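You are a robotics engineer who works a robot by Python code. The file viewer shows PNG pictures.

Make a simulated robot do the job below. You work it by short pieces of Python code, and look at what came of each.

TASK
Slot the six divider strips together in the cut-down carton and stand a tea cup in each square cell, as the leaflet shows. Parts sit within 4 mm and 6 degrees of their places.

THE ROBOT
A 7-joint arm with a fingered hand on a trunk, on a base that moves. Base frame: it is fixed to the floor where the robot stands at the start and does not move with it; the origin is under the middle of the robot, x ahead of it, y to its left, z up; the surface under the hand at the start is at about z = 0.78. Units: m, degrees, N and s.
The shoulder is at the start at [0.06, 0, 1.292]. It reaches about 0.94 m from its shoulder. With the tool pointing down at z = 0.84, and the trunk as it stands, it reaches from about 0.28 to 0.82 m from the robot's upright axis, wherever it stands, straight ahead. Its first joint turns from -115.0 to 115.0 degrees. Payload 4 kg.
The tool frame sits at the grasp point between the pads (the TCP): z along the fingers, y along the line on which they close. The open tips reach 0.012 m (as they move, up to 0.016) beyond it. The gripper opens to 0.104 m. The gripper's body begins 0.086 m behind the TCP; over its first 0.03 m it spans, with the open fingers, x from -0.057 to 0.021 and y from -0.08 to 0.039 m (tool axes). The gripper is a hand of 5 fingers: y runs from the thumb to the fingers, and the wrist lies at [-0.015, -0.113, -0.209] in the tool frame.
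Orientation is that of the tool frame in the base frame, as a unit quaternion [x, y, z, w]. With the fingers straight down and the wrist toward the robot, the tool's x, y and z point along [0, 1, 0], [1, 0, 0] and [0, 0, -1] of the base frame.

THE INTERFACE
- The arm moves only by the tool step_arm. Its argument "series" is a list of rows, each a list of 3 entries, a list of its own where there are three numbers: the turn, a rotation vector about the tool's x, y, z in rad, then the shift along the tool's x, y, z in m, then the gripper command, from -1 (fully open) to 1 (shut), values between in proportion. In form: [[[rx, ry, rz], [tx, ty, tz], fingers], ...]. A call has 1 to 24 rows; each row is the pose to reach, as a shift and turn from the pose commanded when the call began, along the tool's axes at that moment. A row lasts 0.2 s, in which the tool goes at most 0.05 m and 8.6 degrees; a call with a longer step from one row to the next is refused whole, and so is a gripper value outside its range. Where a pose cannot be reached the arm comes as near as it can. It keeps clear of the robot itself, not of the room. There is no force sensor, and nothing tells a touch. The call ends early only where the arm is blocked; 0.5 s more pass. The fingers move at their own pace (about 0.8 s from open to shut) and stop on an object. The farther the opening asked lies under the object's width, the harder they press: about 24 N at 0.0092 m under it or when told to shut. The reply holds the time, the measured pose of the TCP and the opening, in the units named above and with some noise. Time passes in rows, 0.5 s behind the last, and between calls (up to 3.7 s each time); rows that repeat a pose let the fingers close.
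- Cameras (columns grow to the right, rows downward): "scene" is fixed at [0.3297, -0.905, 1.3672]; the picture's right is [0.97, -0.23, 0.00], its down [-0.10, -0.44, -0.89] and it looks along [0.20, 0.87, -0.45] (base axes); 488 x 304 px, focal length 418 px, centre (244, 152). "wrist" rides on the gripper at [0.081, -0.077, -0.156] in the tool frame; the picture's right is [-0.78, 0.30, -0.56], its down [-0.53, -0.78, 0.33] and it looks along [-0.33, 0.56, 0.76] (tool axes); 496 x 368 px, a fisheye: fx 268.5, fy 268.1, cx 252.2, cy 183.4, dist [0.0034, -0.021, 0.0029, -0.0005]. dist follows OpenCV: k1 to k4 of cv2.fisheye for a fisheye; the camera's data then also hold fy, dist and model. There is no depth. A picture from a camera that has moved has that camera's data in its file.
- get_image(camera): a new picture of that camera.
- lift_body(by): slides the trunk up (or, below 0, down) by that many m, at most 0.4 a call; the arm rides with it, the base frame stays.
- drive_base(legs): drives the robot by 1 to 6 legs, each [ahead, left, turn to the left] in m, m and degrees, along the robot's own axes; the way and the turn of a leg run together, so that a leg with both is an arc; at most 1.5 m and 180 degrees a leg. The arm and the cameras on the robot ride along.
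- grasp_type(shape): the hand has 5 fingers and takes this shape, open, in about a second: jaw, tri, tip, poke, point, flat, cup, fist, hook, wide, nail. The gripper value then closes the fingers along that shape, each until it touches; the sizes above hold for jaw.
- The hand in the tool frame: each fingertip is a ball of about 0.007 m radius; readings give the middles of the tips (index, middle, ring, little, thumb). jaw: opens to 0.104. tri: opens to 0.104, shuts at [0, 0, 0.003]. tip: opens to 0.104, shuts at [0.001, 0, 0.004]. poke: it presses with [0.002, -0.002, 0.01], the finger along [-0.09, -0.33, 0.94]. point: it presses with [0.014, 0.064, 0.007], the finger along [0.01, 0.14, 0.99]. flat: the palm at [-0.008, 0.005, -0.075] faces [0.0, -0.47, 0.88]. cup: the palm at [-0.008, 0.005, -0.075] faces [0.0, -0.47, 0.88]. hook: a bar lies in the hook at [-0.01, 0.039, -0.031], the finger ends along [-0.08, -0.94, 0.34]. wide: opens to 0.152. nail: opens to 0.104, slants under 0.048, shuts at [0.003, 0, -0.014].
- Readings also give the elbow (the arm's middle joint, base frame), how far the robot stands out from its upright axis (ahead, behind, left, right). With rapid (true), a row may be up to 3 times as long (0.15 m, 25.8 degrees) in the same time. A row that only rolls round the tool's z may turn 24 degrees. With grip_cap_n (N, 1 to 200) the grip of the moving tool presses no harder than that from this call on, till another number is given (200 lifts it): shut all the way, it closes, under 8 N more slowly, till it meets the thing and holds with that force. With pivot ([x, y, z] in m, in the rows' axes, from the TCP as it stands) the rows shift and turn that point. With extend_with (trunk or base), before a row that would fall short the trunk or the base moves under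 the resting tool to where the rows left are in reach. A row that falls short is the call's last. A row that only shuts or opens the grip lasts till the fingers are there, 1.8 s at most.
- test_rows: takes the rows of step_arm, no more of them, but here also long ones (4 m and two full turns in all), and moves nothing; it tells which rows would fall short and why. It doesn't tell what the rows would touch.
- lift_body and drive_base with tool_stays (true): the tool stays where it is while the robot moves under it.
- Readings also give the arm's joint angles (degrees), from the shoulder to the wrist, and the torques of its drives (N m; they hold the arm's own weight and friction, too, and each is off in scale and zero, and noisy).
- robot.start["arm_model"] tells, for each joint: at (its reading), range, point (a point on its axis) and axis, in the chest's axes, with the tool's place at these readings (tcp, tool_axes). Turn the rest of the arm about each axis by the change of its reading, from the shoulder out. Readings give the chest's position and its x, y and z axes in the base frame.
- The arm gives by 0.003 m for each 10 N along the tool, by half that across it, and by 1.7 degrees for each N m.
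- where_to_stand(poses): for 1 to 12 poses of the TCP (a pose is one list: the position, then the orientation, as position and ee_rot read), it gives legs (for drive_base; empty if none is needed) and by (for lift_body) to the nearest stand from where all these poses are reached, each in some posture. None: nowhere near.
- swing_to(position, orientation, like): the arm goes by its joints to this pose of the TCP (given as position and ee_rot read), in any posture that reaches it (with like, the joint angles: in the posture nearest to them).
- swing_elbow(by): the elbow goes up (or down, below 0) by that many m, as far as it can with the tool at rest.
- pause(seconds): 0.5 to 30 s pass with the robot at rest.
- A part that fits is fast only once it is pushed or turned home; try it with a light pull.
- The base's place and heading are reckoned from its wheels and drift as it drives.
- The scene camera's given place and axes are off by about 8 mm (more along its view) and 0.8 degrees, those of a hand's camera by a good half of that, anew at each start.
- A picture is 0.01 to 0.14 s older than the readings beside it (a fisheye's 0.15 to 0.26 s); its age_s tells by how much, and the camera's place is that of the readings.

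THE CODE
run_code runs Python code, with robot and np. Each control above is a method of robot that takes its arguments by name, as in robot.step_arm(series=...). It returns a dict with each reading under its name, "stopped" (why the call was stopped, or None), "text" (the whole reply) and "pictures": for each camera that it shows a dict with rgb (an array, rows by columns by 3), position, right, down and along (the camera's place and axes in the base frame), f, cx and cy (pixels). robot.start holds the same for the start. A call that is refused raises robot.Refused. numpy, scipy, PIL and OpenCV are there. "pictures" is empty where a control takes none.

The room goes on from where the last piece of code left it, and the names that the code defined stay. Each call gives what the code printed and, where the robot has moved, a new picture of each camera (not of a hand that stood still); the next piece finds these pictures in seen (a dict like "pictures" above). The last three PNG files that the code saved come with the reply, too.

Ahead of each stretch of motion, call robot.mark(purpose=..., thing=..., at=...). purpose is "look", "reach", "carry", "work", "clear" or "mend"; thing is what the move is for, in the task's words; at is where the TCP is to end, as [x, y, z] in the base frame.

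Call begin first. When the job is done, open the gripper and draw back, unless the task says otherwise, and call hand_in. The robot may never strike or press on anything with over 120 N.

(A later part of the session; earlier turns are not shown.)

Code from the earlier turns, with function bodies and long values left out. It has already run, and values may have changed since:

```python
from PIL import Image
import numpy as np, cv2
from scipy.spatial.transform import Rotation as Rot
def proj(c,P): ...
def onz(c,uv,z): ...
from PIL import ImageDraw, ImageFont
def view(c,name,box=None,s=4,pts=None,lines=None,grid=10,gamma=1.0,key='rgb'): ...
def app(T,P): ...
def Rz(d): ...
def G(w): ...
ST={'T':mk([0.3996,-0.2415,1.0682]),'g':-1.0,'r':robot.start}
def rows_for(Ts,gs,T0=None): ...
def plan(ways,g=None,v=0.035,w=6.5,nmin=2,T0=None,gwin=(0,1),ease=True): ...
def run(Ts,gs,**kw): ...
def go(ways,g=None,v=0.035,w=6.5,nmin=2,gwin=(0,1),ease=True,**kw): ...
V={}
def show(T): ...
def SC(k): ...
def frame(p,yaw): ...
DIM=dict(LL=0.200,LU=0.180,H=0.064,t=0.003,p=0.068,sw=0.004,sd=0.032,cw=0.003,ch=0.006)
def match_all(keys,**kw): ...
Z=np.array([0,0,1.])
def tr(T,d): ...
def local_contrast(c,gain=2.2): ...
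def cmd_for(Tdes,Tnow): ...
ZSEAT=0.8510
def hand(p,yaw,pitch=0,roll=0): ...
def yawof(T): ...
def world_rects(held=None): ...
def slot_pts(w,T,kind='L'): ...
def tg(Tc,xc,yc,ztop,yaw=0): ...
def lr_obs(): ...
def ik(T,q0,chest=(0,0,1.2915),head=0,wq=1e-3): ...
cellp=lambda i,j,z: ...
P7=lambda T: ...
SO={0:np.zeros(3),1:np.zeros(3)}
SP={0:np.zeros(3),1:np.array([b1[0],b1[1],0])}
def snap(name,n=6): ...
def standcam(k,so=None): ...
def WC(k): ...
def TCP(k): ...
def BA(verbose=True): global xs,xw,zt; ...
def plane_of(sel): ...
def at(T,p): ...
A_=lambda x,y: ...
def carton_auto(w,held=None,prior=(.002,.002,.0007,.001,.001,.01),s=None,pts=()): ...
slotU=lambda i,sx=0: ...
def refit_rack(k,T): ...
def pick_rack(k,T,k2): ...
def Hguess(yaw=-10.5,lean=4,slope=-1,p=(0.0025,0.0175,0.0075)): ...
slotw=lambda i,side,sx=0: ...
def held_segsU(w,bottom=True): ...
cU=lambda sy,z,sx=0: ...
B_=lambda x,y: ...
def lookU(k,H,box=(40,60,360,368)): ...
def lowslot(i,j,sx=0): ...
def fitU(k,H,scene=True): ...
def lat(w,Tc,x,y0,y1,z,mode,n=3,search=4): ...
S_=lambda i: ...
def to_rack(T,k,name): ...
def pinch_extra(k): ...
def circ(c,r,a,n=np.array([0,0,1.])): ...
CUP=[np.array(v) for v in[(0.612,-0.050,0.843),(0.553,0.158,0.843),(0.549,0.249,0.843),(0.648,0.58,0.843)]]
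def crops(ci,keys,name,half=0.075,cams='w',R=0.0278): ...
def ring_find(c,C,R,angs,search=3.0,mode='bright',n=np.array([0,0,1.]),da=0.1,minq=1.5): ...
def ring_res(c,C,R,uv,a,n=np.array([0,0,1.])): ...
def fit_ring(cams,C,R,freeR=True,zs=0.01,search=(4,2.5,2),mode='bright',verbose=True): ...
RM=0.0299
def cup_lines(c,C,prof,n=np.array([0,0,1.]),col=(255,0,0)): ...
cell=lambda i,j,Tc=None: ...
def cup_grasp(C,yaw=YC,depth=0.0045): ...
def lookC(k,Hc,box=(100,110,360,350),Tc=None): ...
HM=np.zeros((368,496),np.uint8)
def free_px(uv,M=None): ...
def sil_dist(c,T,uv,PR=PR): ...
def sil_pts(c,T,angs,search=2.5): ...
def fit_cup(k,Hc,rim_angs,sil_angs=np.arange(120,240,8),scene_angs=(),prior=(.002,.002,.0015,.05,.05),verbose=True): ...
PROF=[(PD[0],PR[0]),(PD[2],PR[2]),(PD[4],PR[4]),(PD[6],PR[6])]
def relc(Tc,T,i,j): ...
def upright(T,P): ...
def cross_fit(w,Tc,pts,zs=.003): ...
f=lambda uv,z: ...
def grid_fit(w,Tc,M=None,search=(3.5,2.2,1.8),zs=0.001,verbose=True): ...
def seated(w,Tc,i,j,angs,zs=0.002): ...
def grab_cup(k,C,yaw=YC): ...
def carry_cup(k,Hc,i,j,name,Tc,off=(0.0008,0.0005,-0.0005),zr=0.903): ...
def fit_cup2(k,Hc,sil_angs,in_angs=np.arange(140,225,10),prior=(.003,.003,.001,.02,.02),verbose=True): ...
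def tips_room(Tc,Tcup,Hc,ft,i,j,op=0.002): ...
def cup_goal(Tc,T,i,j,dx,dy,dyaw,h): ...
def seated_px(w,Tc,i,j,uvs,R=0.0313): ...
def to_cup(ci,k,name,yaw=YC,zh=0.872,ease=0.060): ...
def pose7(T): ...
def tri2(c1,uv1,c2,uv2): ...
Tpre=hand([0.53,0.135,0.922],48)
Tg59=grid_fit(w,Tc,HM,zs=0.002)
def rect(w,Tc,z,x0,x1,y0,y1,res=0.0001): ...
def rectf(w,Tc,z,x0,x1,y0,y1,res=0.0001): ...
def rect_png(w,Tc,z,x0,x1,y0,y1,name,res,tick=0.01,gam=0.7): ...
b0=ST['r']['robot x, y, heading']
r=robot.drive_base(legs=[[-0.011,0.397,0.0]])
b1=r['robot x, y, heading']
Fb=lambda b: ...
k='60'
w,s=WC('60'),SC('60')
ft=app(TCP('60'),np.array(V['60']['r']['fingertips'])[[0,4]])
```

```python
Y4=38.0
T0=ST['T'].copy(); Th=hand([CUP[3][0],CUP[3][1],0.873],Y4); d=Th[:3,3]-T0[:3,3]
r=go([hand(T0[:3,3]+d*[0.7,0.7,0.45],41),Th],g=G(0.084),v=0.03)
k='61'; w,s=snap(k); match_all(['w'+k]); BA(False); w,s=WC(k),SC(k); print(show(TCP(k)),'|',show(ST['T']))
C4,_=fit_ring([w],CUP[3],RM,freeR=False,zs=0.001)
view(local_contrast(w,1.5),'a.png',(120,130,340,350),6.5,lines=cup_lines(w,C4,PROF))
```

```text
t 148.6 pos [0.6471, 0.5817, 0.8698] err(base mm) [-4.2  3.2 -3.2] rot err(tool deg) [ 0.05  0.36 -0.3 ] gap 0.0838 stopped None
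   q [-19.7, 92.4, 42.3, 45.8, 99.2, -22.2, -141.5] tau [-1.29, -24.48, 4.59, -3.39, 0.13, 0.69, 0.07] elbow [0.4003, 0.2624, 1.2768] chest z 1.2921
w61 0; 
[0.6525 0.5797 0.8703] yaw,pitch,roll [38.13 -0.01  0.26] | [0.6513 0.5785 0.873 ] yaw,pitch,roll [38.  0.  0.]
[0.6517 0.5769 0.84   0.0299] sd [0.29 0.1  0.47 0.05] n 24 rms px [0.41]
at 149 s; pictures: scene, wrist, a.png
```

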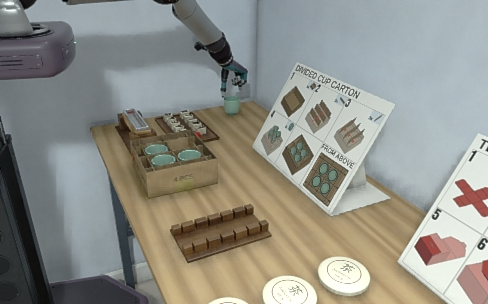

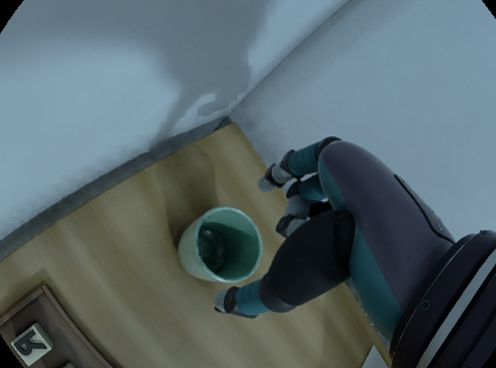

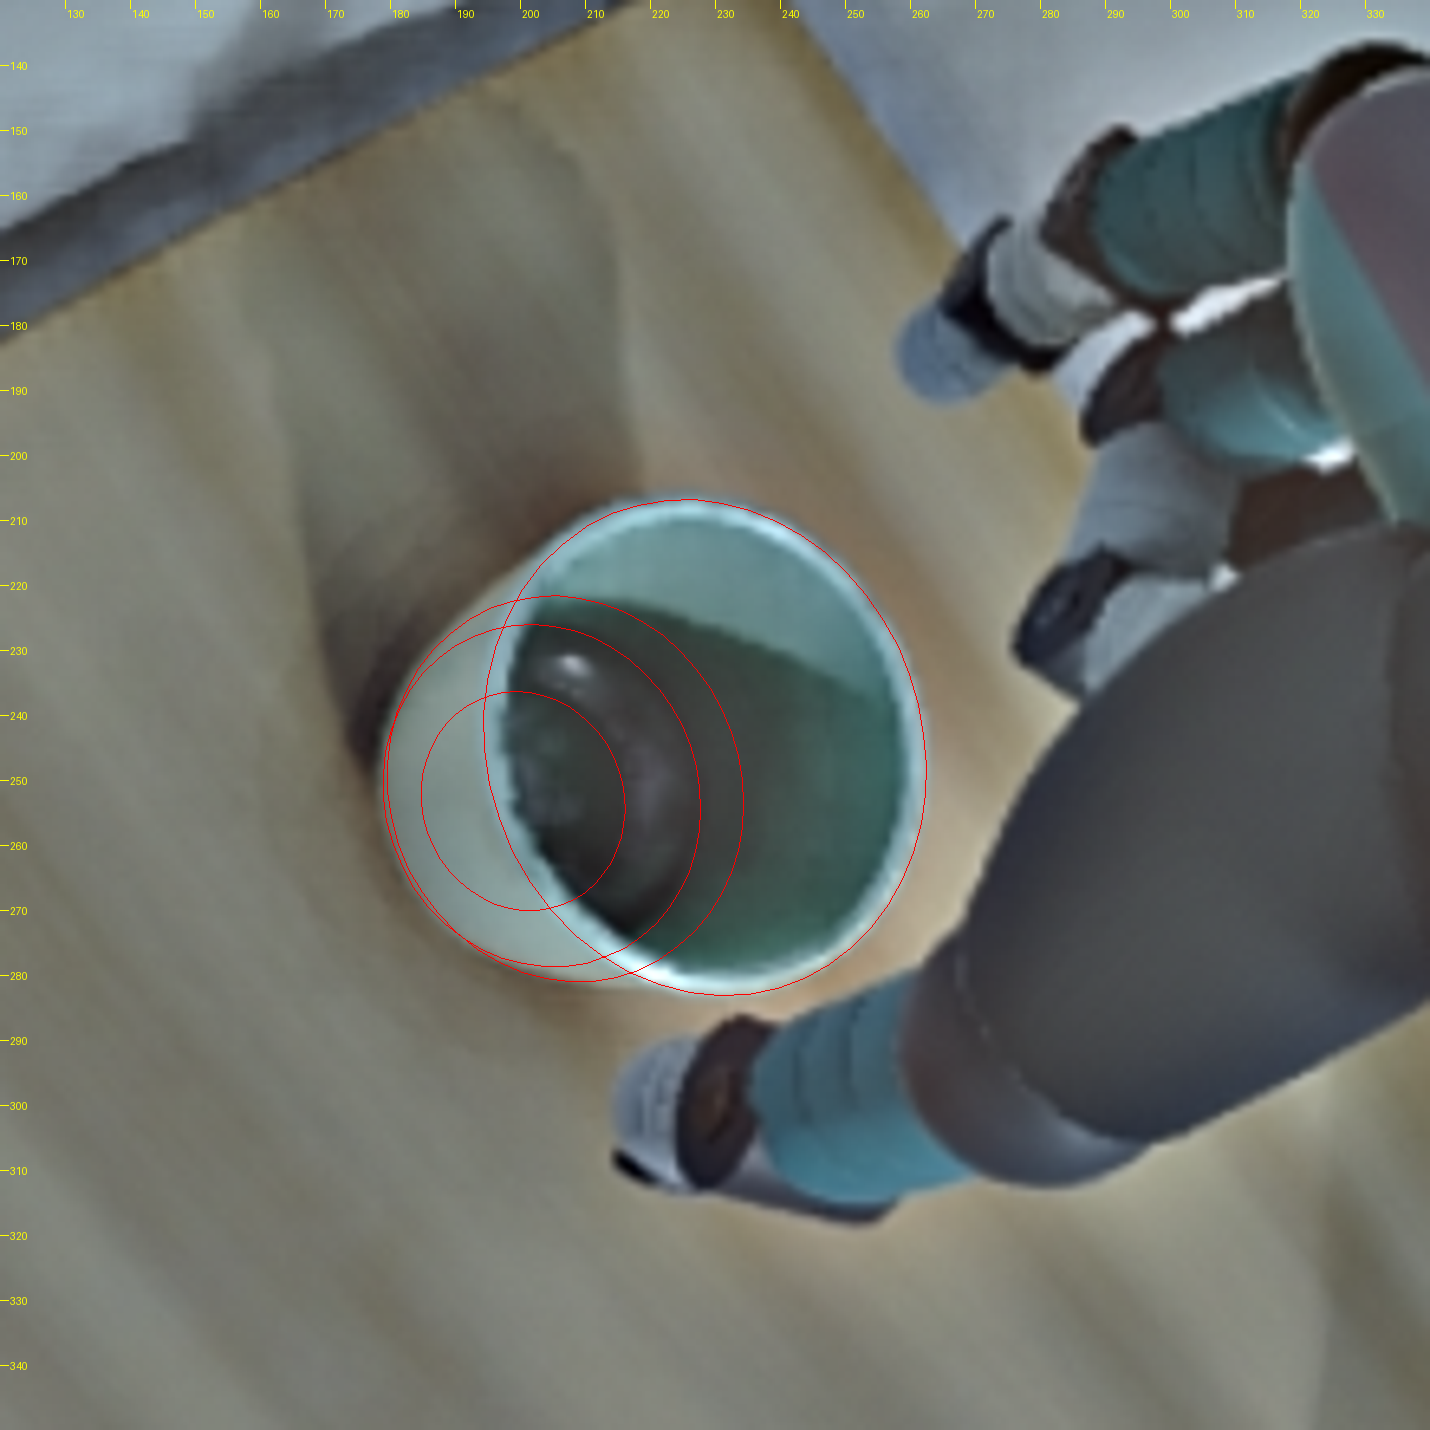

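```python
for k in list(V.keys())[-18:]:
    print(k,show(TCP(k)),V[k]['r'].get('finger_gap'),[V[k]['r']['fingertips'][i] for i in(0,4)])
for n in sorted(globals()):
    if n.startswith('Hc') and isinstance(globals()[n],np.ndarray) and globals()[n].shape==(4,4):
        H=globals()[n]; print(n,np.round(H[:3,3]*1000,1),np.round(np.degrees(H[:2,2]),2))
```

```text
44 [0.3609 0.1191 0.9277] yaw,pitch,roll [57.39 -0.07  0.15] 0.0544 [[-0.0003, 0.0339, 0.0044], [0.0007, -0.0382, 0.003]]
45 [0.3553 0.1222 0.8569] yaw,pitch,roll [57.54 -1.33  0.24] 0.0545 [[-0.0003, 0.0339, 0.0044], [0.0012, -0.037, 0.0036]]
46 [0.3565 0.1181 0.8574] yaw,pitch,roll [57.47 -1.4   0.3 ] 0.0548 [[-0.0003, 0.0339, 0.0044], [0.0012, -0.037, 0.0036]]
47 [0.3569 0.1183 0.8579] yaw,pitch,roll [57.51 -1.48  0.27] 0.0634 [[-0.0005, 0.0357, 0.0041], [0.0005, -0.0403, 0.0036]]
48 [0.553  0.1602 0.8739] yaw,pitch,roll [57.69  0.13  0.25] 0.0857 [[0.0, 0.0483, 0.004], [-0.0003, -0.0498, 0.0024]]
49 [0.5601 0.1626 0.8399] yaw,pitch,roll [57.55 -0.86 -0.03] 0.056 [[0.0014, 0.0311, 0.0039], [0.0001, -0.0399, 0.0022]]
50 [0.4291 0.1314 0.9037] yaw,pitch,roll [57.4  -1.69 -0.  ] 0.0551 [[0.0004, 0.0301, 0.0035], [0.0001, -0.0399, 0.0022]]
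51 [0.4284 0.1321 0.8581] yaw,pitch,roll [53.43 -1.7   0.95] 0.055 [[0.0004, 0.0301, 0.0035], [0.0001, -0.0399, 0.0022]]
52 [0.4283 0.132  0.86  ] yaw,pitch,roll [53.53 -1.75  0.99] 0.0683 [[0.0002, 0.0364, 0.0037], [-0.0015, -0.0398, 0.0025]]
53 [0.5523 0.2491 0.8705] yaw,pitch,roll [57.46  0.01  0.54] 0.0849 [[-0.0011, 0.0493, 0.0034], [-0.0002, -0.0495, 0.0026]]
54 [0.5523 0.2507 0.8396] yaw,pitch,roll [57.51 -0.56  0.18] 0.0758 [[-0.0004, 0.0438, 0.0031], [-0.0001, -0.0449, 0.0034]]
55 [0.5526 0.2504 0.8395] yaw,pitch,roll [57.5  -0.53  0.17] 0.056 [[0.0005, 0.0323, 0.0044], [0.0002, -0.0383, 0.0035]]
56 [0.3434 0.188  0.9027] yaw,pitch,roll [57.35 -0.18 -0.14] 0.056 [[0.0, 0.033, 0.0039], [0.0002, -0.0383, 0.0035]]
57 [0.3458 0.1874 0.8597] yaw,pitch,roll [56.56 -0.26  0.5 ] 0.056 [[0.0, 0.033, 0.0039], [0.0002, -0.0383, 0.0035]]
58 [0.3456 0.1884 0.8571] yaw,pitch,roll [56.51 -0.19  0.56] 0.0631 [[0.0007, 0.0356, 0.0037], [0.001, -0.0399, 0.0029]]
59 [0.5302 0.1365 0.9193] yaw,pitch,roll [48.19 -0.01  0.25] 0.0838 [[-0.0002, 0.0489, 0.0038], [0.0005, -0.0505, 0.0027]]
60 [0.5266 0.5322 0.9194] yaw,pitch,roll [47.96  0.01  0.13] 0.0838 [[-0.0002, 0.0489, 0.0038], [0.0005, -0.0505, 0.0027]]
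61 [0.6525 0.5797 0.8703] yaw,pitch,roll [38.13 -0.01  0.26] 0.0838 [[-0.0002, 0.0489, 0.0038], [0.0005, -0.0505, 0.0027]]
Hc [ 0.1 -1.7 -0.4] [0.26 0.03]
Hc1 [ 0.6 -1.5 -0.8] [0.37 1.51]
Hc1b [ 0.9 -2.7 -1.7] [0.39 0.28]
Hc2 [ 3.5 -3.2 -0.9] [-0.07  1.79]
Hc2b [ 3.5 -3.6  1.6] [0.95 1.62]
Hc2c [ 3.9 -3.6  0.4] [0.95 1.62]
Hc3 [-0.  -1.7 -1. ] [-0.07  0.19]
Hc3b [ 0.4 -2.7 -1.9] [0.48 0.01]
Hc3c [ 0.2 -2.4 -1.3] [0.48 0.01]
at 149 s; pictures: none, as the robot has not moved
```

```python
Td=hand([0,0,0],Y4,-0.6,0.1); Td[:3,3]=C4+Td[:3,:3]@[0,0.0010,0.0010]
T2=tr(cmd_for(Td,TCP('61')),[0,0,-0.0003]); print(show(Td),'|',show(T2))
r=go([tr(T2,0.016*Z),T2],g=G(0.074),v=0.012,w=2)
k='62'; w,s=snap(k); w=WC(k); print(show(TCP(k)),r['fingertips'])
H0=np.linalg.inv(TCP(k))@frame(C4,0); print(np.round(H0[:3,3]*1000,1))
view(local_contrast(w,1.5),'a.png',(150,150,330,330),8,lines=cup_lines(w,C4,PROF))
```

```text
[0.6525 0.5775 0.839 ] yaw,pitch,roll [38.  -0.6  0.1] | [0.6512 0.5763 0.8414] yaw,pitch,roll [37.87 -0.59 -0.16]
t 149.9 pos [0.6461, 0.5802, 0.8399] err(base mm) [-5.1  3.9 -1.5] rot err(tool deg) [-0.08  0.36 -0.28] gap 0.0737 stopped None
   q [-20.9, 96.3, 41.3, 42.4, 97.5, -19.7, -140.4] tau [-1.19, -23.45, 4.49, -3.57, 0.12, 0.65, 0.09] elbow [0.3944, 0.2659, 1.2555] chest z 1.2921
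[0.6514 0.5796 0.84  ] yaw,pitch,roll [38.22 -0.68  0.18] [[0.0, 0.0431, 0.0043], [-0.0092, -0.0036, -0.0478], [-0.0253, -0.0069, -0.0559], [-0.0358, -0.0075, -0.0623], [0.0002, -0.0437, 0.0021]]
[-2.3 -1.5 -0.1]
at 150 s; pictures: scene, wrist, a.png
```

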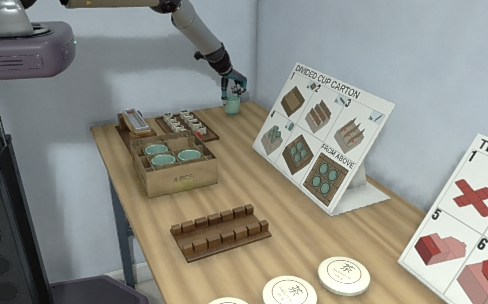

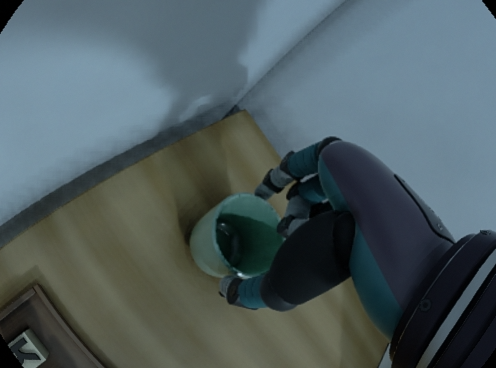

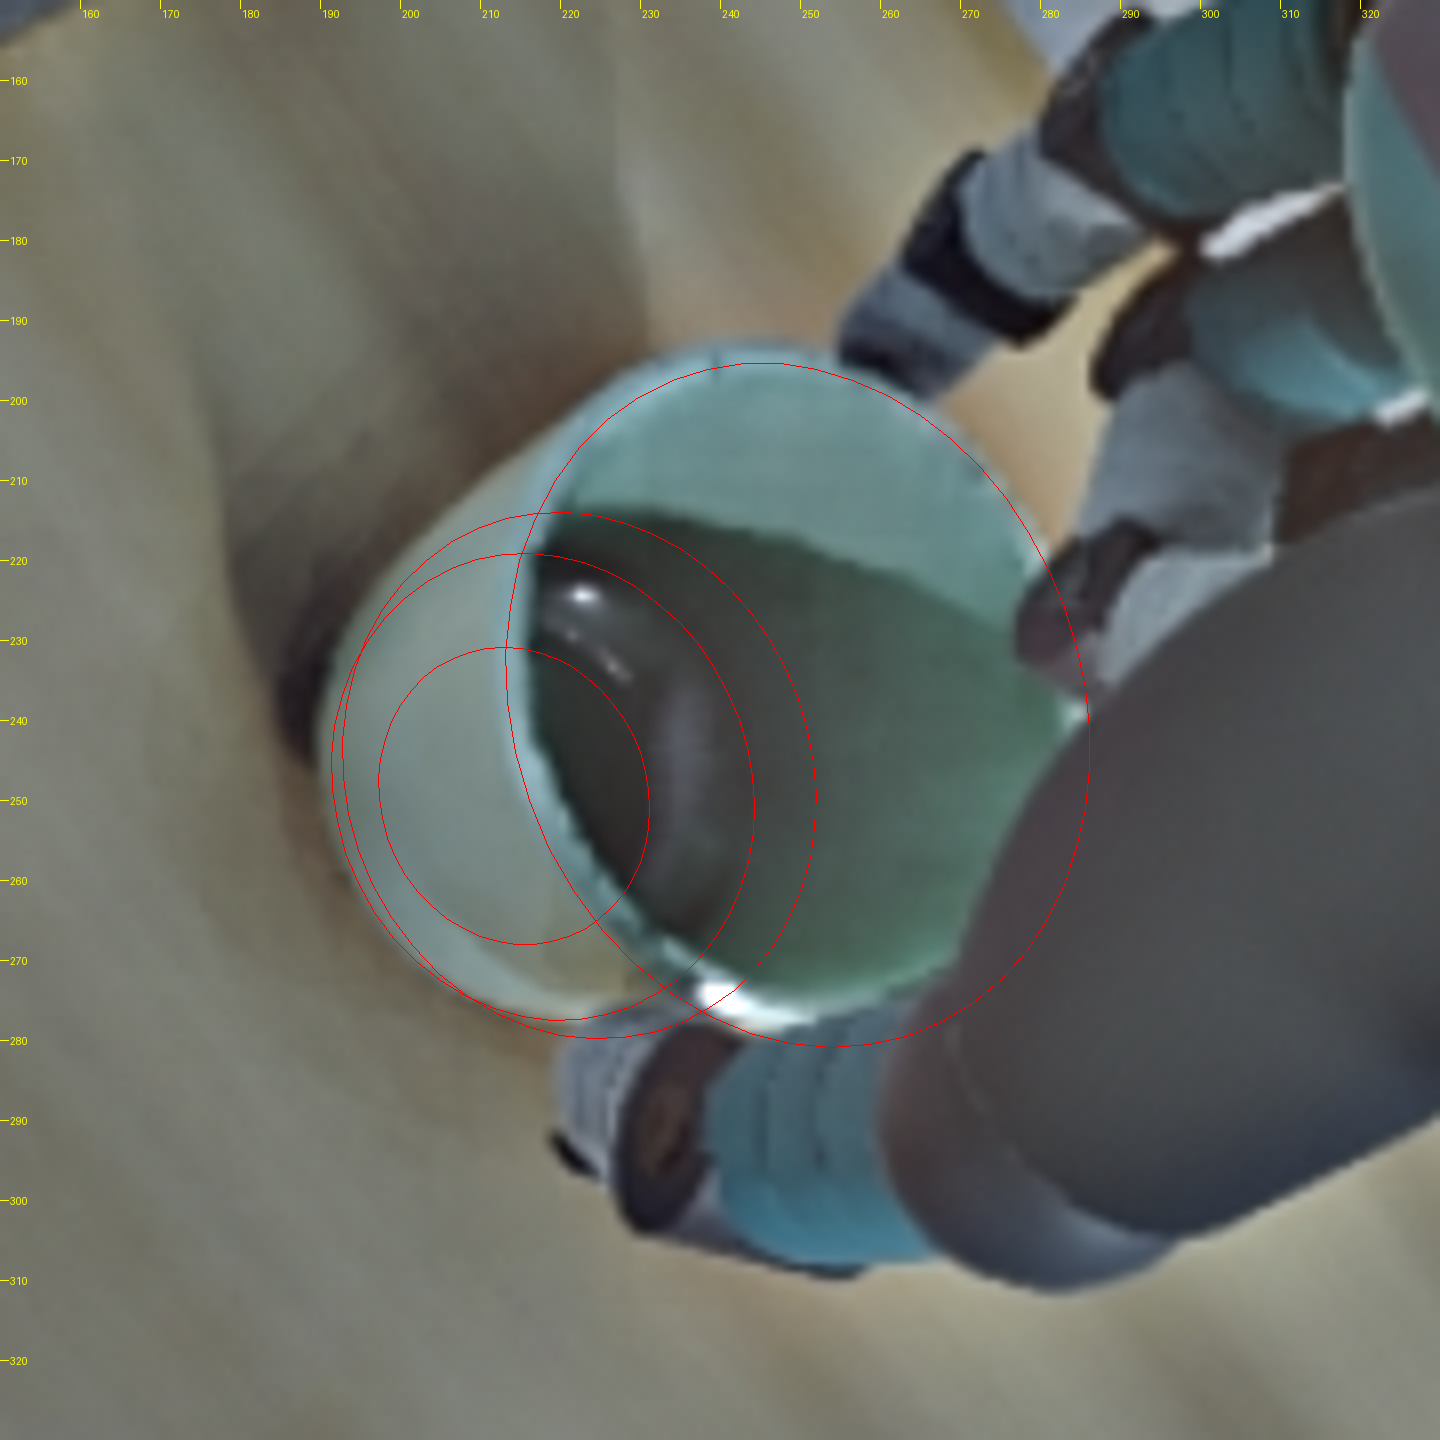

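```python
SA=[100,115,130,145,160,175,190,205,220,235,250,265,280,310,325]
H0=np.linalg.inv(TCP('62'))@frame(C4,0); H0[:3,3]=[0,0,0]
Tq,H4=fit_cup2('62',H0,SA,prior=(.003,.003,.002,.005,.005))
print('cup3 at the same stage, for comparison:')
H0c=np.linalg.inv(TCP('54'))@frame([0,0,0],0); H0c[:3,3]=[0,-.001,-.001]
_=fit_cup2('54',H0c,SA,prior=(.003,.003,.002,.005,.005))
view(local_contrast(WC('62'),1.5),'a.png',(170,160,310,310),9,lines=cup_lines(WC('62'),Tq[:3,3],PROF,Tq[:3,2]))
view(local_contrast(WC('54'),1.5),'b.png',(170,160,310,310),9,lines=cup_lines(WC('54'),_[0][:3,3],PROF,_[0][:3,2]))
```

```text
cup rim centre [0.6509 0.5791 0.8411] tilt deg [0.04 0.05] in tool mm [-0.1 -0.7 -1.1] axis in tool deg [0.19 0.75] sd [0.41 0.13 0.76] [0.22 0.18]
  res [ 0.1 -0.2  0.1  0.2 -0.2 -0.2 -0.1 -0.2  1.2] [-0.8  0.   0.4  0.2 -0.1  0.1 -0.2 -0.2 -0.2  0.2  0.1 -0.   0.1 -0.3  0.3]
cup3 at the same stage, for comparison:
cup rim centre [0.5522 0.2498 0.8408] tilt deg [0.19 0.02] in tool mm [-0.4 -0.8 -1.2] axis in tool deg [0.03 0.68] sd [0.42 0.2  0.83] [0.22 0.21]
  res [-0.  -0.2 -0.2 -0.1  0.1  0.2 -0.1 -0.1 -0.1] [-0.   0.2  0.2 -0.1 -0.4  0.2  0.2 -0.   0.4 -1.3  0.5 -0.2]
at 150 s; pictures: a.png, b.png
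```

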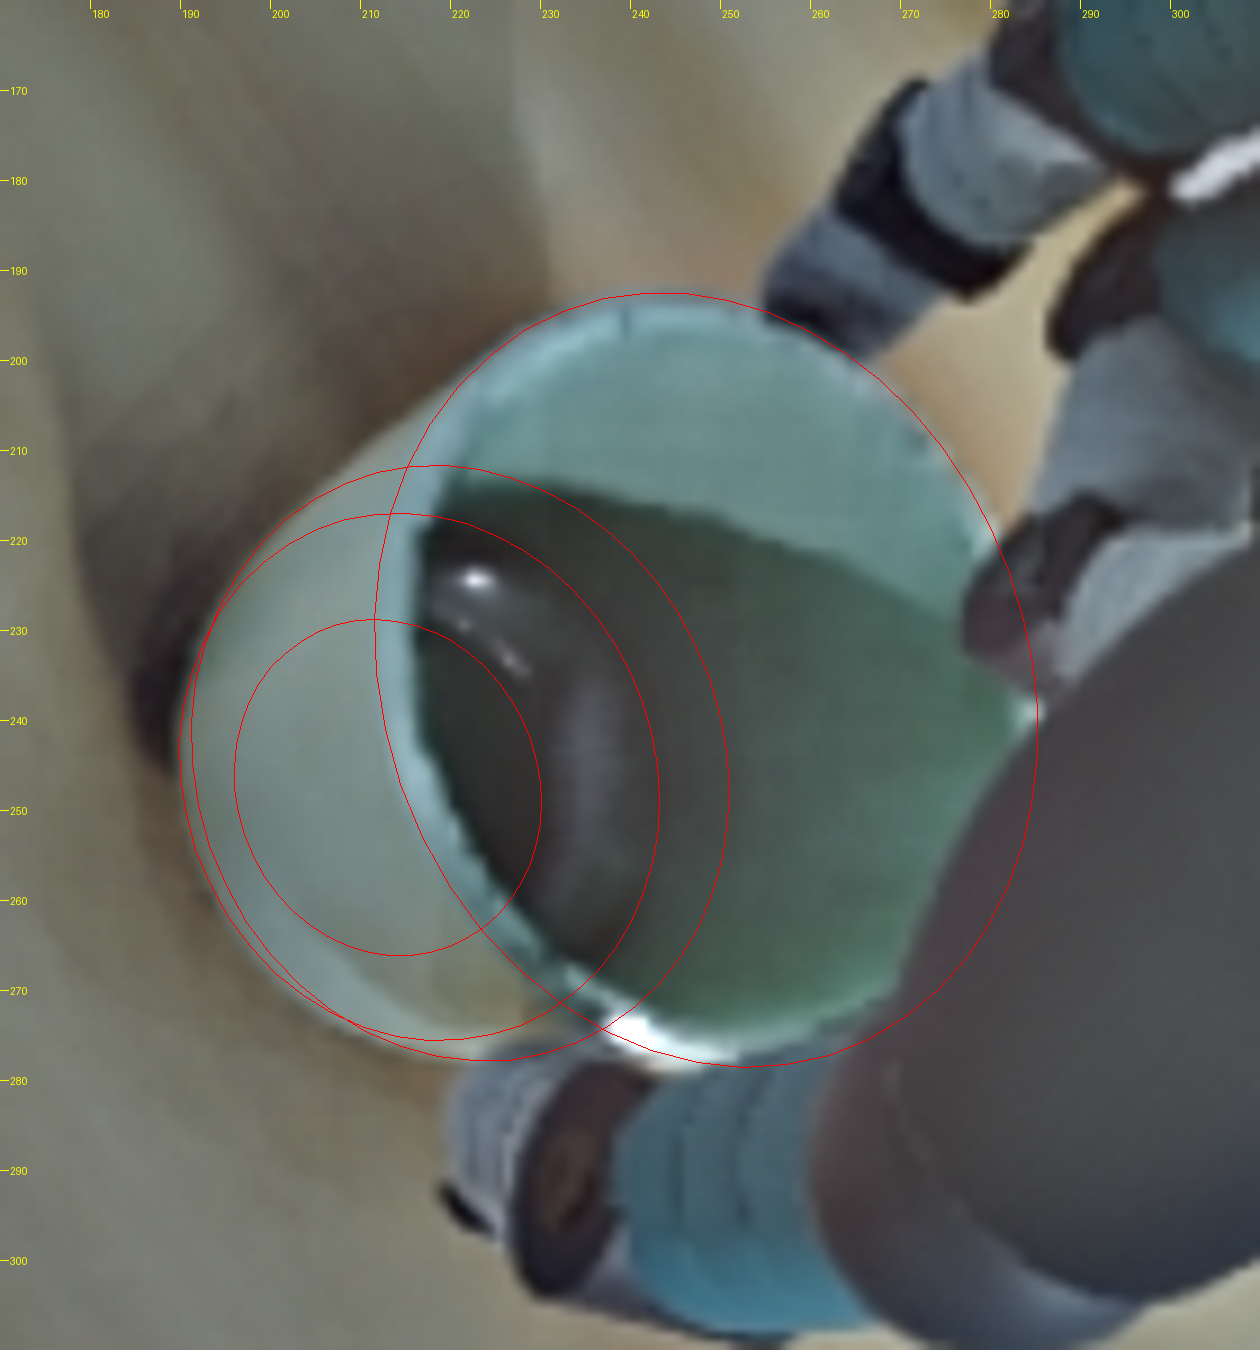

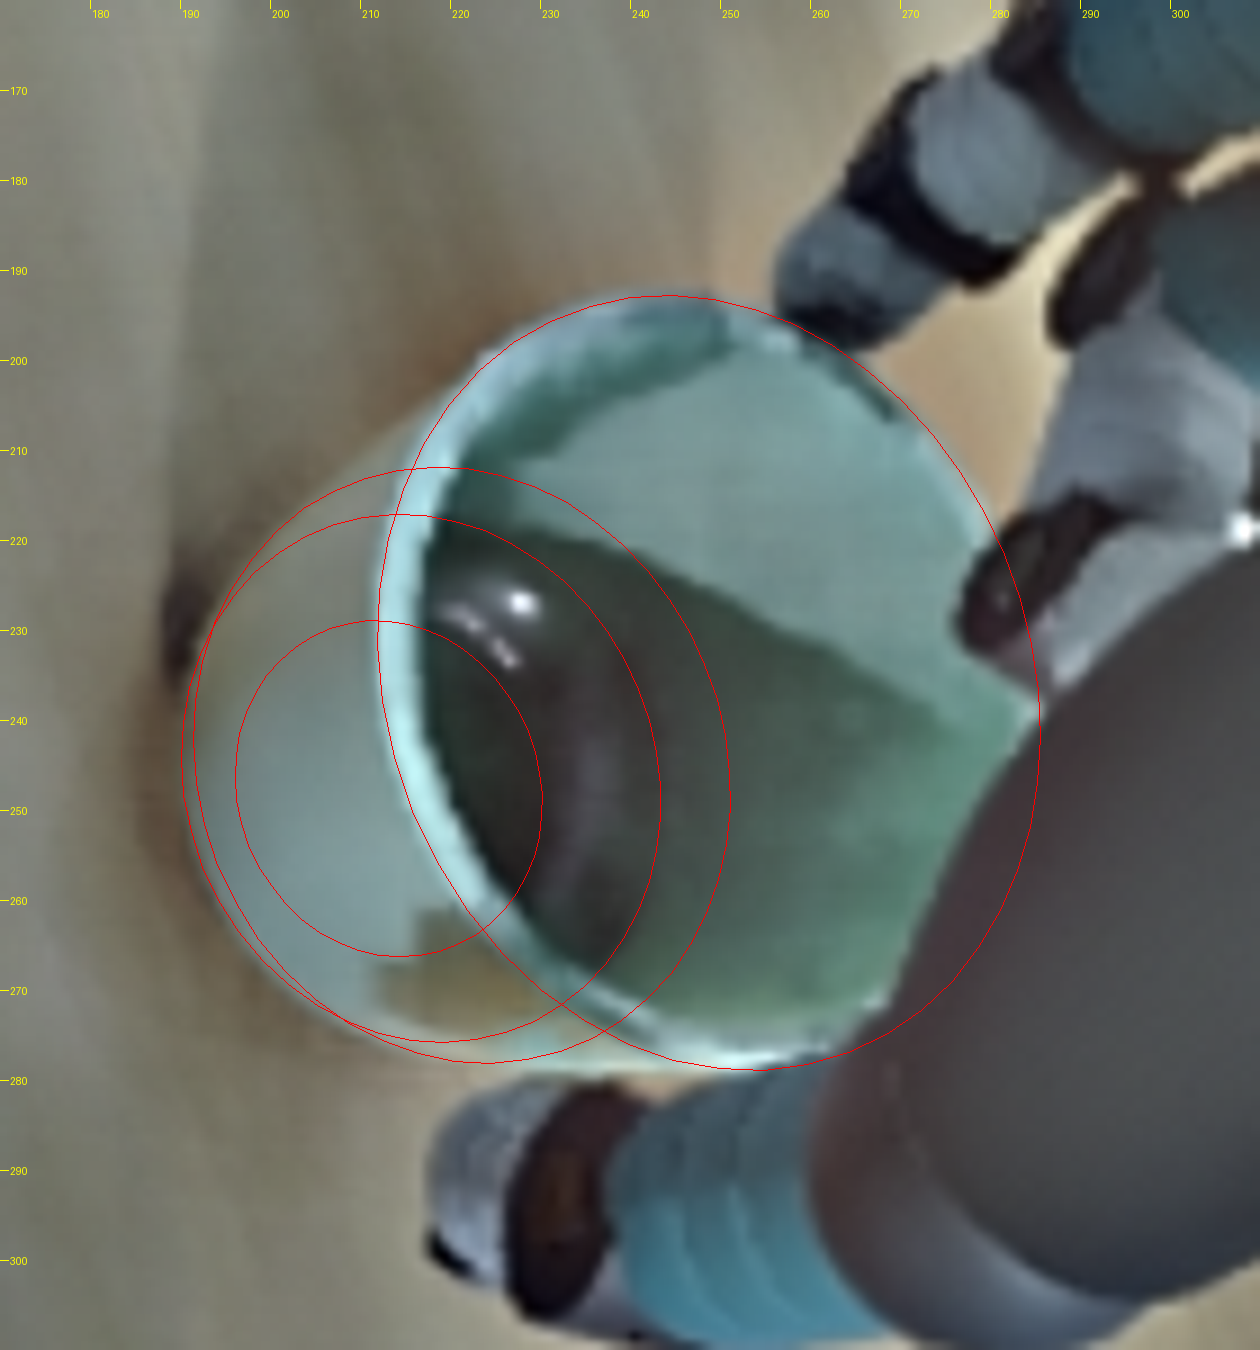

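```python
r=run([ST['T'].copy()],[1.0],grip_cap_n=10); print(r['fingertips'])
k='63'; w,s=snap(k); print(show(TCP(k)))
Tq,Hc4=fit_cup2(k,H4,SA,prior=(.003,.003,.001,.02,.02))
view(local_contrast(WC(k),1.5),'a.png',(170,160,310,310),9,lines=cup_lines(WC(k),Tq[:3,3],PROF,Tq[:3,2]))
```

```text
t 151.3 pos [0.646, 0.58, 0.8396] err(base mm) [-5.2  3.7 -1.8] rot err(tool deg) [-0.13  0.25 -0.28] gap 0.0568 stopped None
   q [-20.9, 96.3, 41.2, 42.4, 97.5, -19.6, -140.3] tau [-1.24, -23.96, 4.82, -4.05, 0.19, 0.66, 0.01] elbow [0.3944, 0.2659, 1.2555] chest z 1.292
[[-0.0003, 0.0354, 0.0038], [-0.0085, -0.0039, -0.0497], [-0.026, -0.0072, -0.0567], [-0.0355, -0.0073, -0.0635], [0.0006, -0.0362, 0.0032]]
[0.6512 0.5795 0.8397] yaw,pitch,roll [38.23 -0.68  0.16]
cup rim centre [0.6506 0.5784 0.8411] tilt deg [0.35 0.15] in tool mm [-0.4 -1.1 -1.4] axis in tool deg [0.06 1.04] sd [0.33 0.15 0.61] [0.31 0.22]
  res [-0.2 -0.   0.3  0.1 -0.  -0.1 -0.2 -0.2  0.2] [ 0.   0.2  0.1 -0.3  0.1 -0.   0.1 -0.2  0.5  0.3 -0.  -1.3 -0.1  0.3]
at 151 s; pictures: scene, wrist, a.png
```

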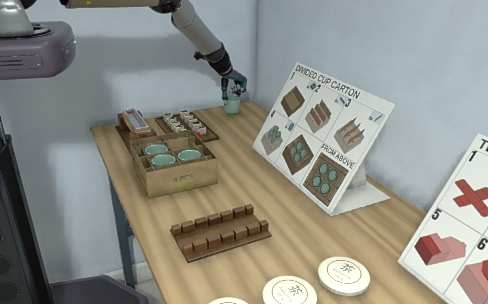

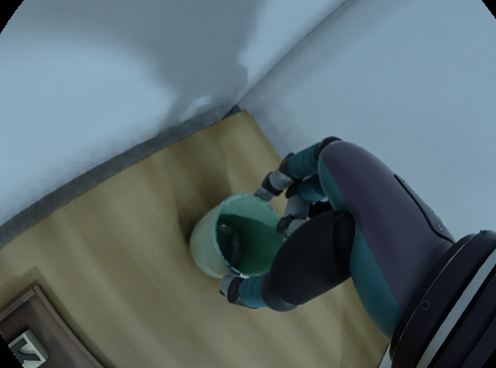

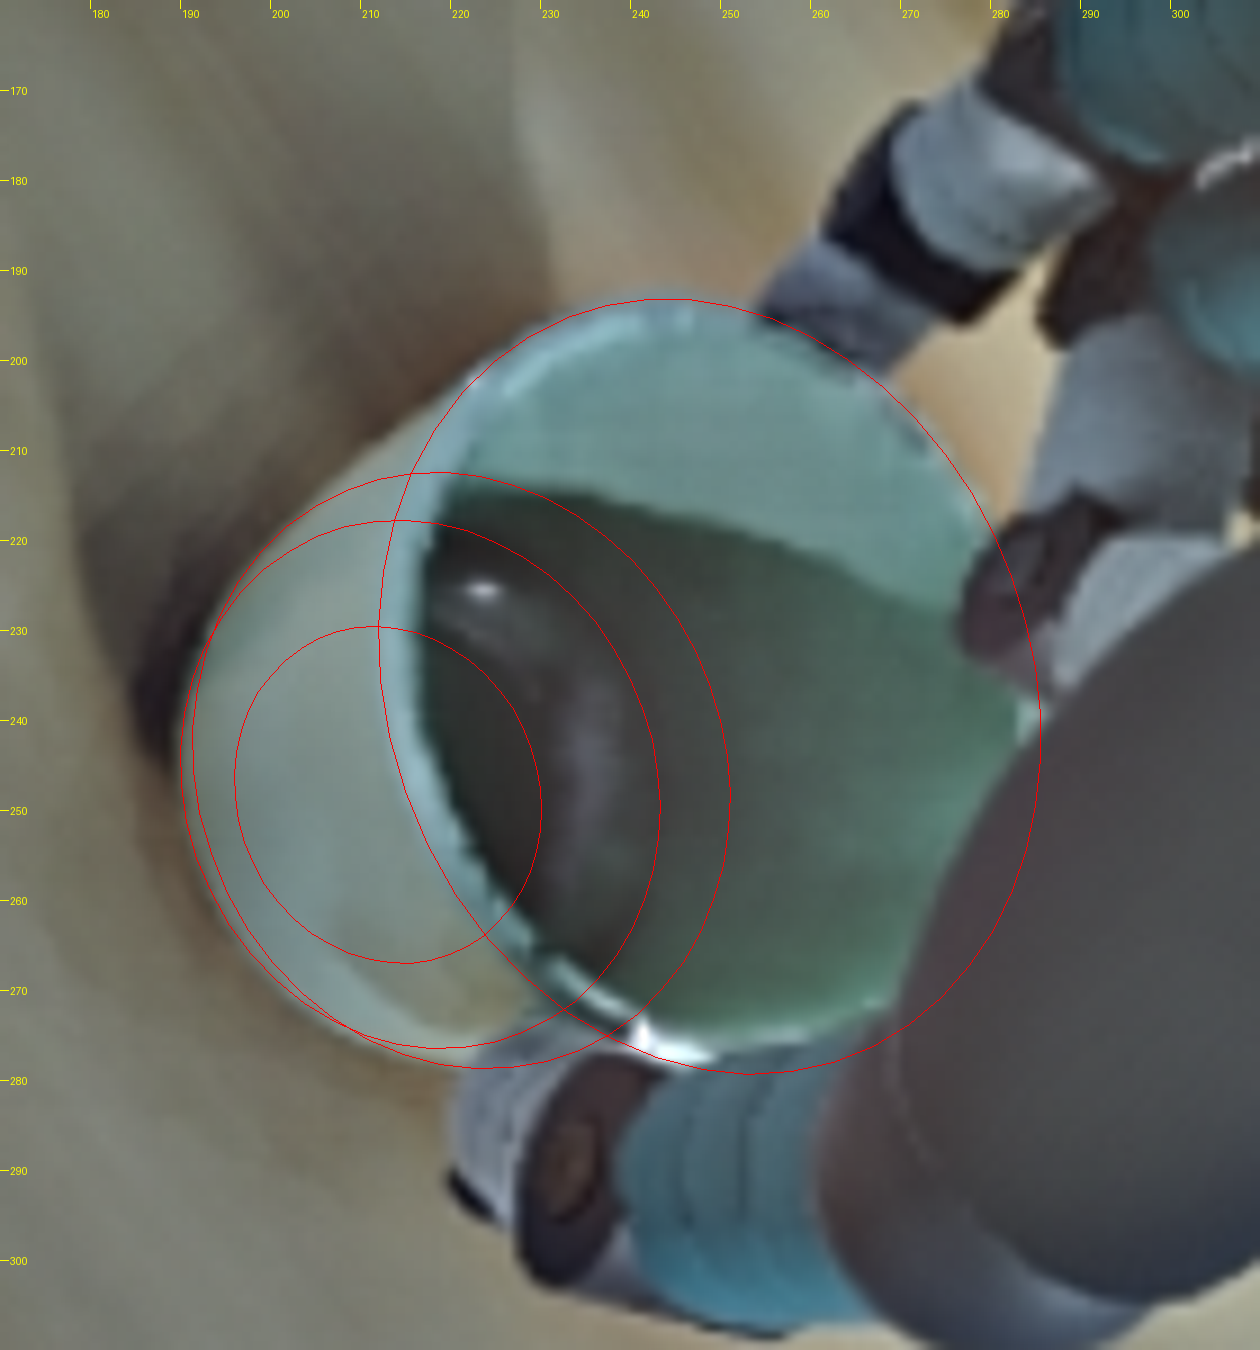

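```python
Tc=frame([0.3865,0.1578,0.781],11.3)
P=cell(1,1,Tc); T0=ST['T'].copy(); Tcup=TCP('63')@Hc4
D=upright(Tcup,[P[0],P[1],0.910]); D[:3,:3]=Rz(56.5-38.2)@D[:3,:3]
Te=tr(D@np.linalg.inv(Hc4),[-0.0005,-0.0008,0.001]); print(show(Te))
d=Te[:3,3]-T0[:3,3]; d[2]=0; L=np.linalg.norm(d)
robot.mark(purpose='carry',thing='fourth tea cup',at=[float(P[0]),float(P[1]),0.858])
def mid(f,z):
    R0=Rot.from_matrix(T0[:3,:3]); rv=(R0.inv()*Rot.from_matrix(Te[:3,:3])).as_rotvec(); T=np.eye(4); T[:3,:3]=(R0*Rot.from_rotvec(rv*f)).as_matrix(); T[:3,3]=[*(T0[:3,3]+f*d)[:2],z]; return T
ways=[tr(T0,0.030*Z+0.003*d/L),mid(0.06/L,0.912),mid(0.5,0.942),mid(1-0.03/L,0.940),tr(Te,0.012*Z),Te]
Ts,gs=plan(ways,v=0.03); print(len(Ts),[np.round(T[:3,3],3).tolist() for T in Ts])
rt=robot.test_rows(series=rows_for(Ts[:24],gs[:24])); print(rt['text'])
```

```text
[0.4142 0.2    0.9096] yaw,pitch,roll [56.53 -1.04  0.06]
23 [[0.651, 0.576, 0.844], [0.651, 0.576, 0.852], [0.65, 0.575, 0.864], [0.647, 0.57, 0.881], [0.638, 0.555, 0.896], [0.624, 0.534, 0.909], [0.609, 0.51, 0.918], [0.594, 0.486, 0.926], [0.579, 0.461, 0.933], [0.563, 0.437, 0.938], [0.548, 0.412, 0.941], [0.532, 0.387, 0.942], [0.516, 0.362, 0.942], [0.5, 0.337, 0.942], [0.485, 0.312, 0.942], [0.469, 0.287, 0.941], [0.453, 0.262, 0.941], [0.438, 0.238, 0.94], [0.426, 0.219, 0.939], [0.417, 0.205, 0.931], [0.414, 0.2, 0.92], [0.414, 0.2, 0.912], [0.414, 0.2, 0.91]]
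every row is in reach
fingertips at the last pose, as now bent (base frame): [[0.429, 0.232, 0.903], [0.415, 0.193, 0.955], [0.427, 0.182, 0.963], [0.435, 0.175, 0.969], [0.39, 0.172, 0.903]]
at 151 s; pictures: scene, wrist
```

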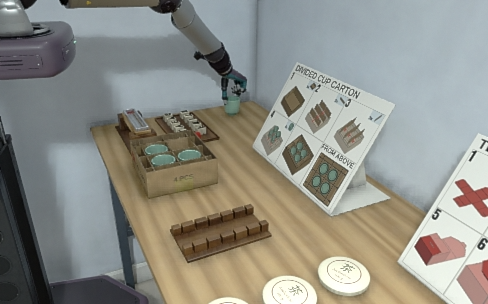

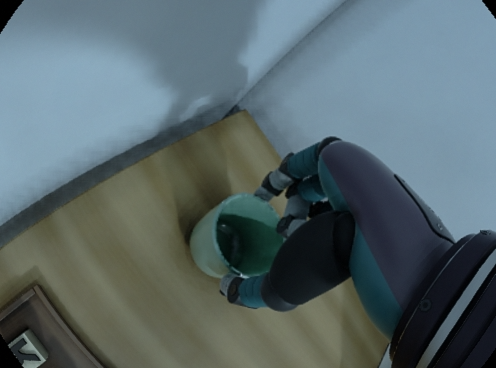

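```python
r=run(Ts,gs); print(r['fingertips'])
k='64'; w,s=snap(k); match_all(['w'+k],sr=0.012); BA(); w=WC(k); print(show(TCP(k)),'|',show(ST['T']))
Tg64=grid_fit(w,Tc,HM,search=(6,3.5,2.2,1.8))
Tq,Hc4b=fit_cup2(k,Hc4,SA); relc(Tg64,Tq,1,1)
p=DIM['p']; Ls=[]
for i in(-1,0,1):
    for A,B in[([i*p,-.1],[i*p,.1]),([-.0915,i*p],[.0915,i*p])]:
        Q=app(Tg64,[[*(np.array(A)+(np.array(B)-A)*t),0.07] for t in np.linspace(0,1,15)]); Ls.append((proj(w,Q),(0,255,0)))
view(local_contrast(w,1.8),'a.png',(60,130,340,368),5.5,lines=Ls+cup_lines(w,Tq[:3,3],PROF,Tq[:3,2]))
```

```text
t 157.1 pos [0.4098, 0.202, 0.9057] err(base mm) [-4.4  2.  -3.9] rot err(tool deg) [-0.31  0.22 -0.22] gap 0.0546 stopped None
   q [51.8, 76.6, 41.3, 121.2, 12.1, -8.9, -107.7] tau [-1.45, -14.66, 6.16, 1.96, 0.32, 0.16, 0.11] elbow [0.2775, -0.1251, 1.3767] chest z 1.294
[[-0.0003, 0.0354, 0.0038], [-0.0091, -0.0027, -0.0582], [-0.0249, -0.004, -0.0658], [-0.0371, -0.0047, -0.0717], [0.0, -0.0368, 0.0024]]
w64 22; 
scene [-0.01  0.78  0.12 -2.32 -3.44 -1.04] wrist [ 0.26  0.16 -0.14 -1.05  0.46  0.6 ] sd [0.03 0.03 0.03 0.28 0.28 0.43] table 0.7821 stands {1: array([-0.95,  2.37, -0.09]), 2: array([ 3.43, -1.19, -0.17])} n>3 26 5847
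[0.4133 0.1989 0.9065] yaw,pitch,roll [56.66 -1.27  0.33] | [0.4142 0.2    0.9096] yaw,pitch,roll [56.53 -1.04  0.06]
grid [0.387  0.1583 0.782 ] yaw, lean(about y), slope(about x) [11.46  0.    0.  ]
    L-1 [(-14, -1.2), (14, -1.0), (28, -1.0), (43, -0.9), (57, -0.5), (84, 0.1)]
    L0 [(-43, 0.2), (-28, 0.1), (-14, -0.0), (14, 0.4), (28, 0.8), (43, 1.0), (57, 1.0), (84, 1.4)]
    L1 [(-84, -0.2)]
    U-1 [(28, -0.1), (43, -0.0), (57, 0.3), (84, 0.4)]
    U0 [(-84, -0.0), (-57, 0.0), (-43, 0.0), (-28, 0.3), (-14, 0.4)]
    U1 [(-84, -0.3), (-57, -0.3), (-43, -0.3), (-28, -0.1), (-14, 0.0), (14, -0.2)]
cup rim centre [0.4142 0.1982 0.908 ] tilt deg [-0.08  0.01] in tool mm [-1.2 -0.1 -1.5] axis in tool deg [0.41 1.24] sd [0.39 0.21 0.76] [0.34 0.24]
  res [-0.2 -0.2 -0.2 -0.1 -0.  -0.   0.4  0.1 -0. ] [-1.2  0.2  0.3  0.2 -0.2 -0.2 -0.1 -0.2 -0.2  0.5 -0.   0.5  0.6 -0.3]
rim off the cell centre mm [-0.9 -1.9] z 0.908 | foot [-0.8 -1.9] z 0.8475
at 157 s; pictures: scene, wrist, a.png
```

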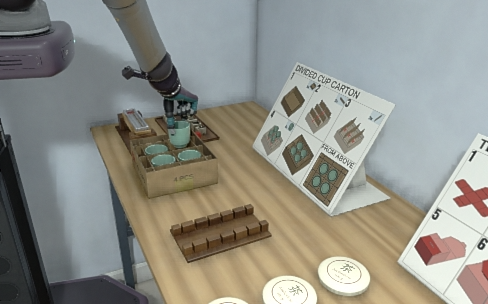

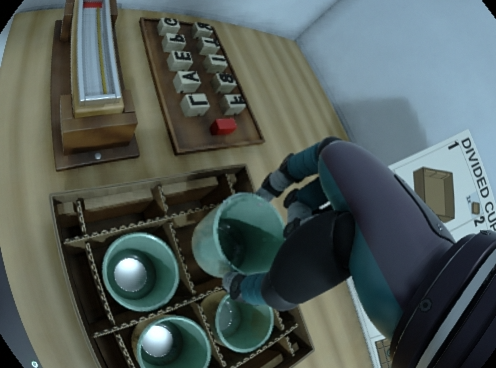

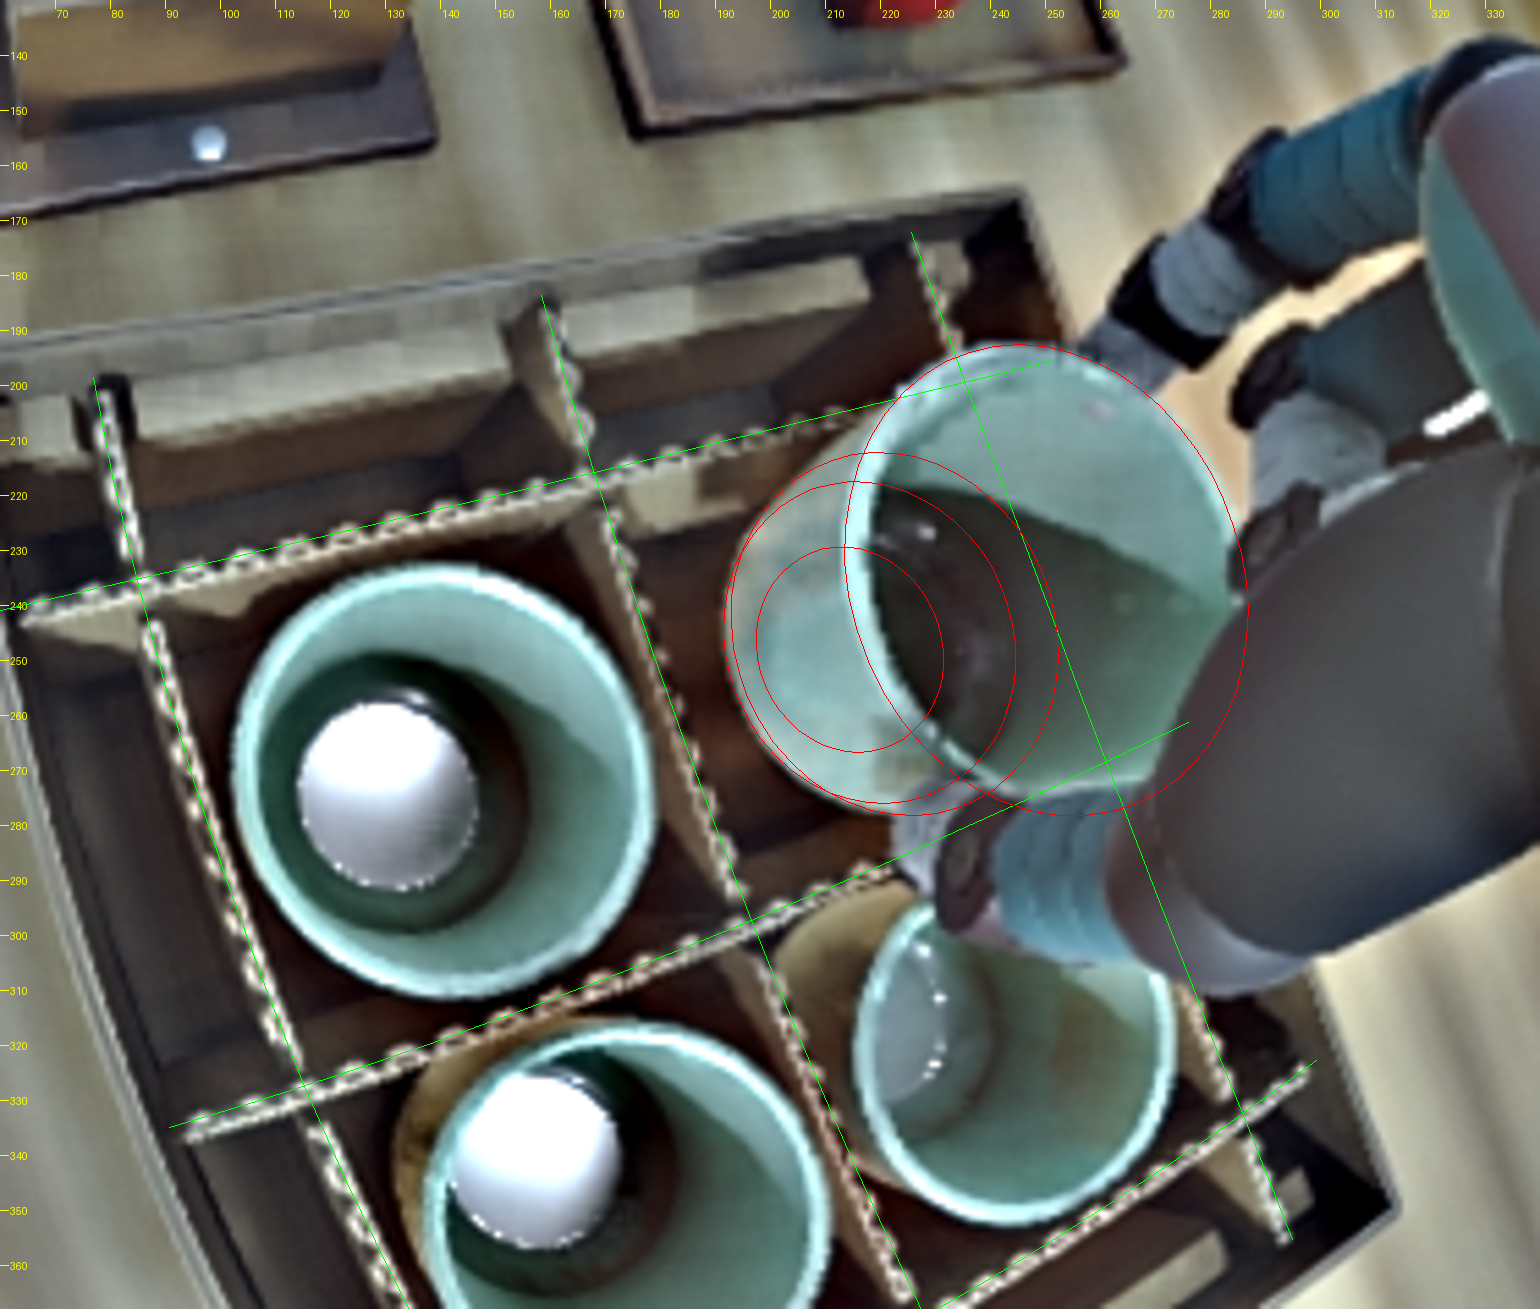

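```python
w=WC('64'); print(np.round(app(np.linalg.inv(Tg64),w['position'])*1000,1))
rect_png(w,Tg64,Tg64[2,3]+0.07,-0.105,0.105,-0.115,0.115,'a.png',0.00015)
rect_png(w,Tg64,Tg64[2,3]+0.07,-0.083,0.012,-0.012,0.083,'b.png',0.00007,tick=0.005)
print(tips_room(Tg64,cup_goal(Tg64,Tq,1,1,0,0,0,0.0085),Hc4b,r['fingertips'],1,1))
```

```text
[[-80.1  34.2 278.4]]
[([25.8, 27.3, 4.0], 'clear', 1.6), ([-28.1, -26.6, 3.8], 'clear', -0.6)]
at 157 s; pictures: a.png, b.png
```

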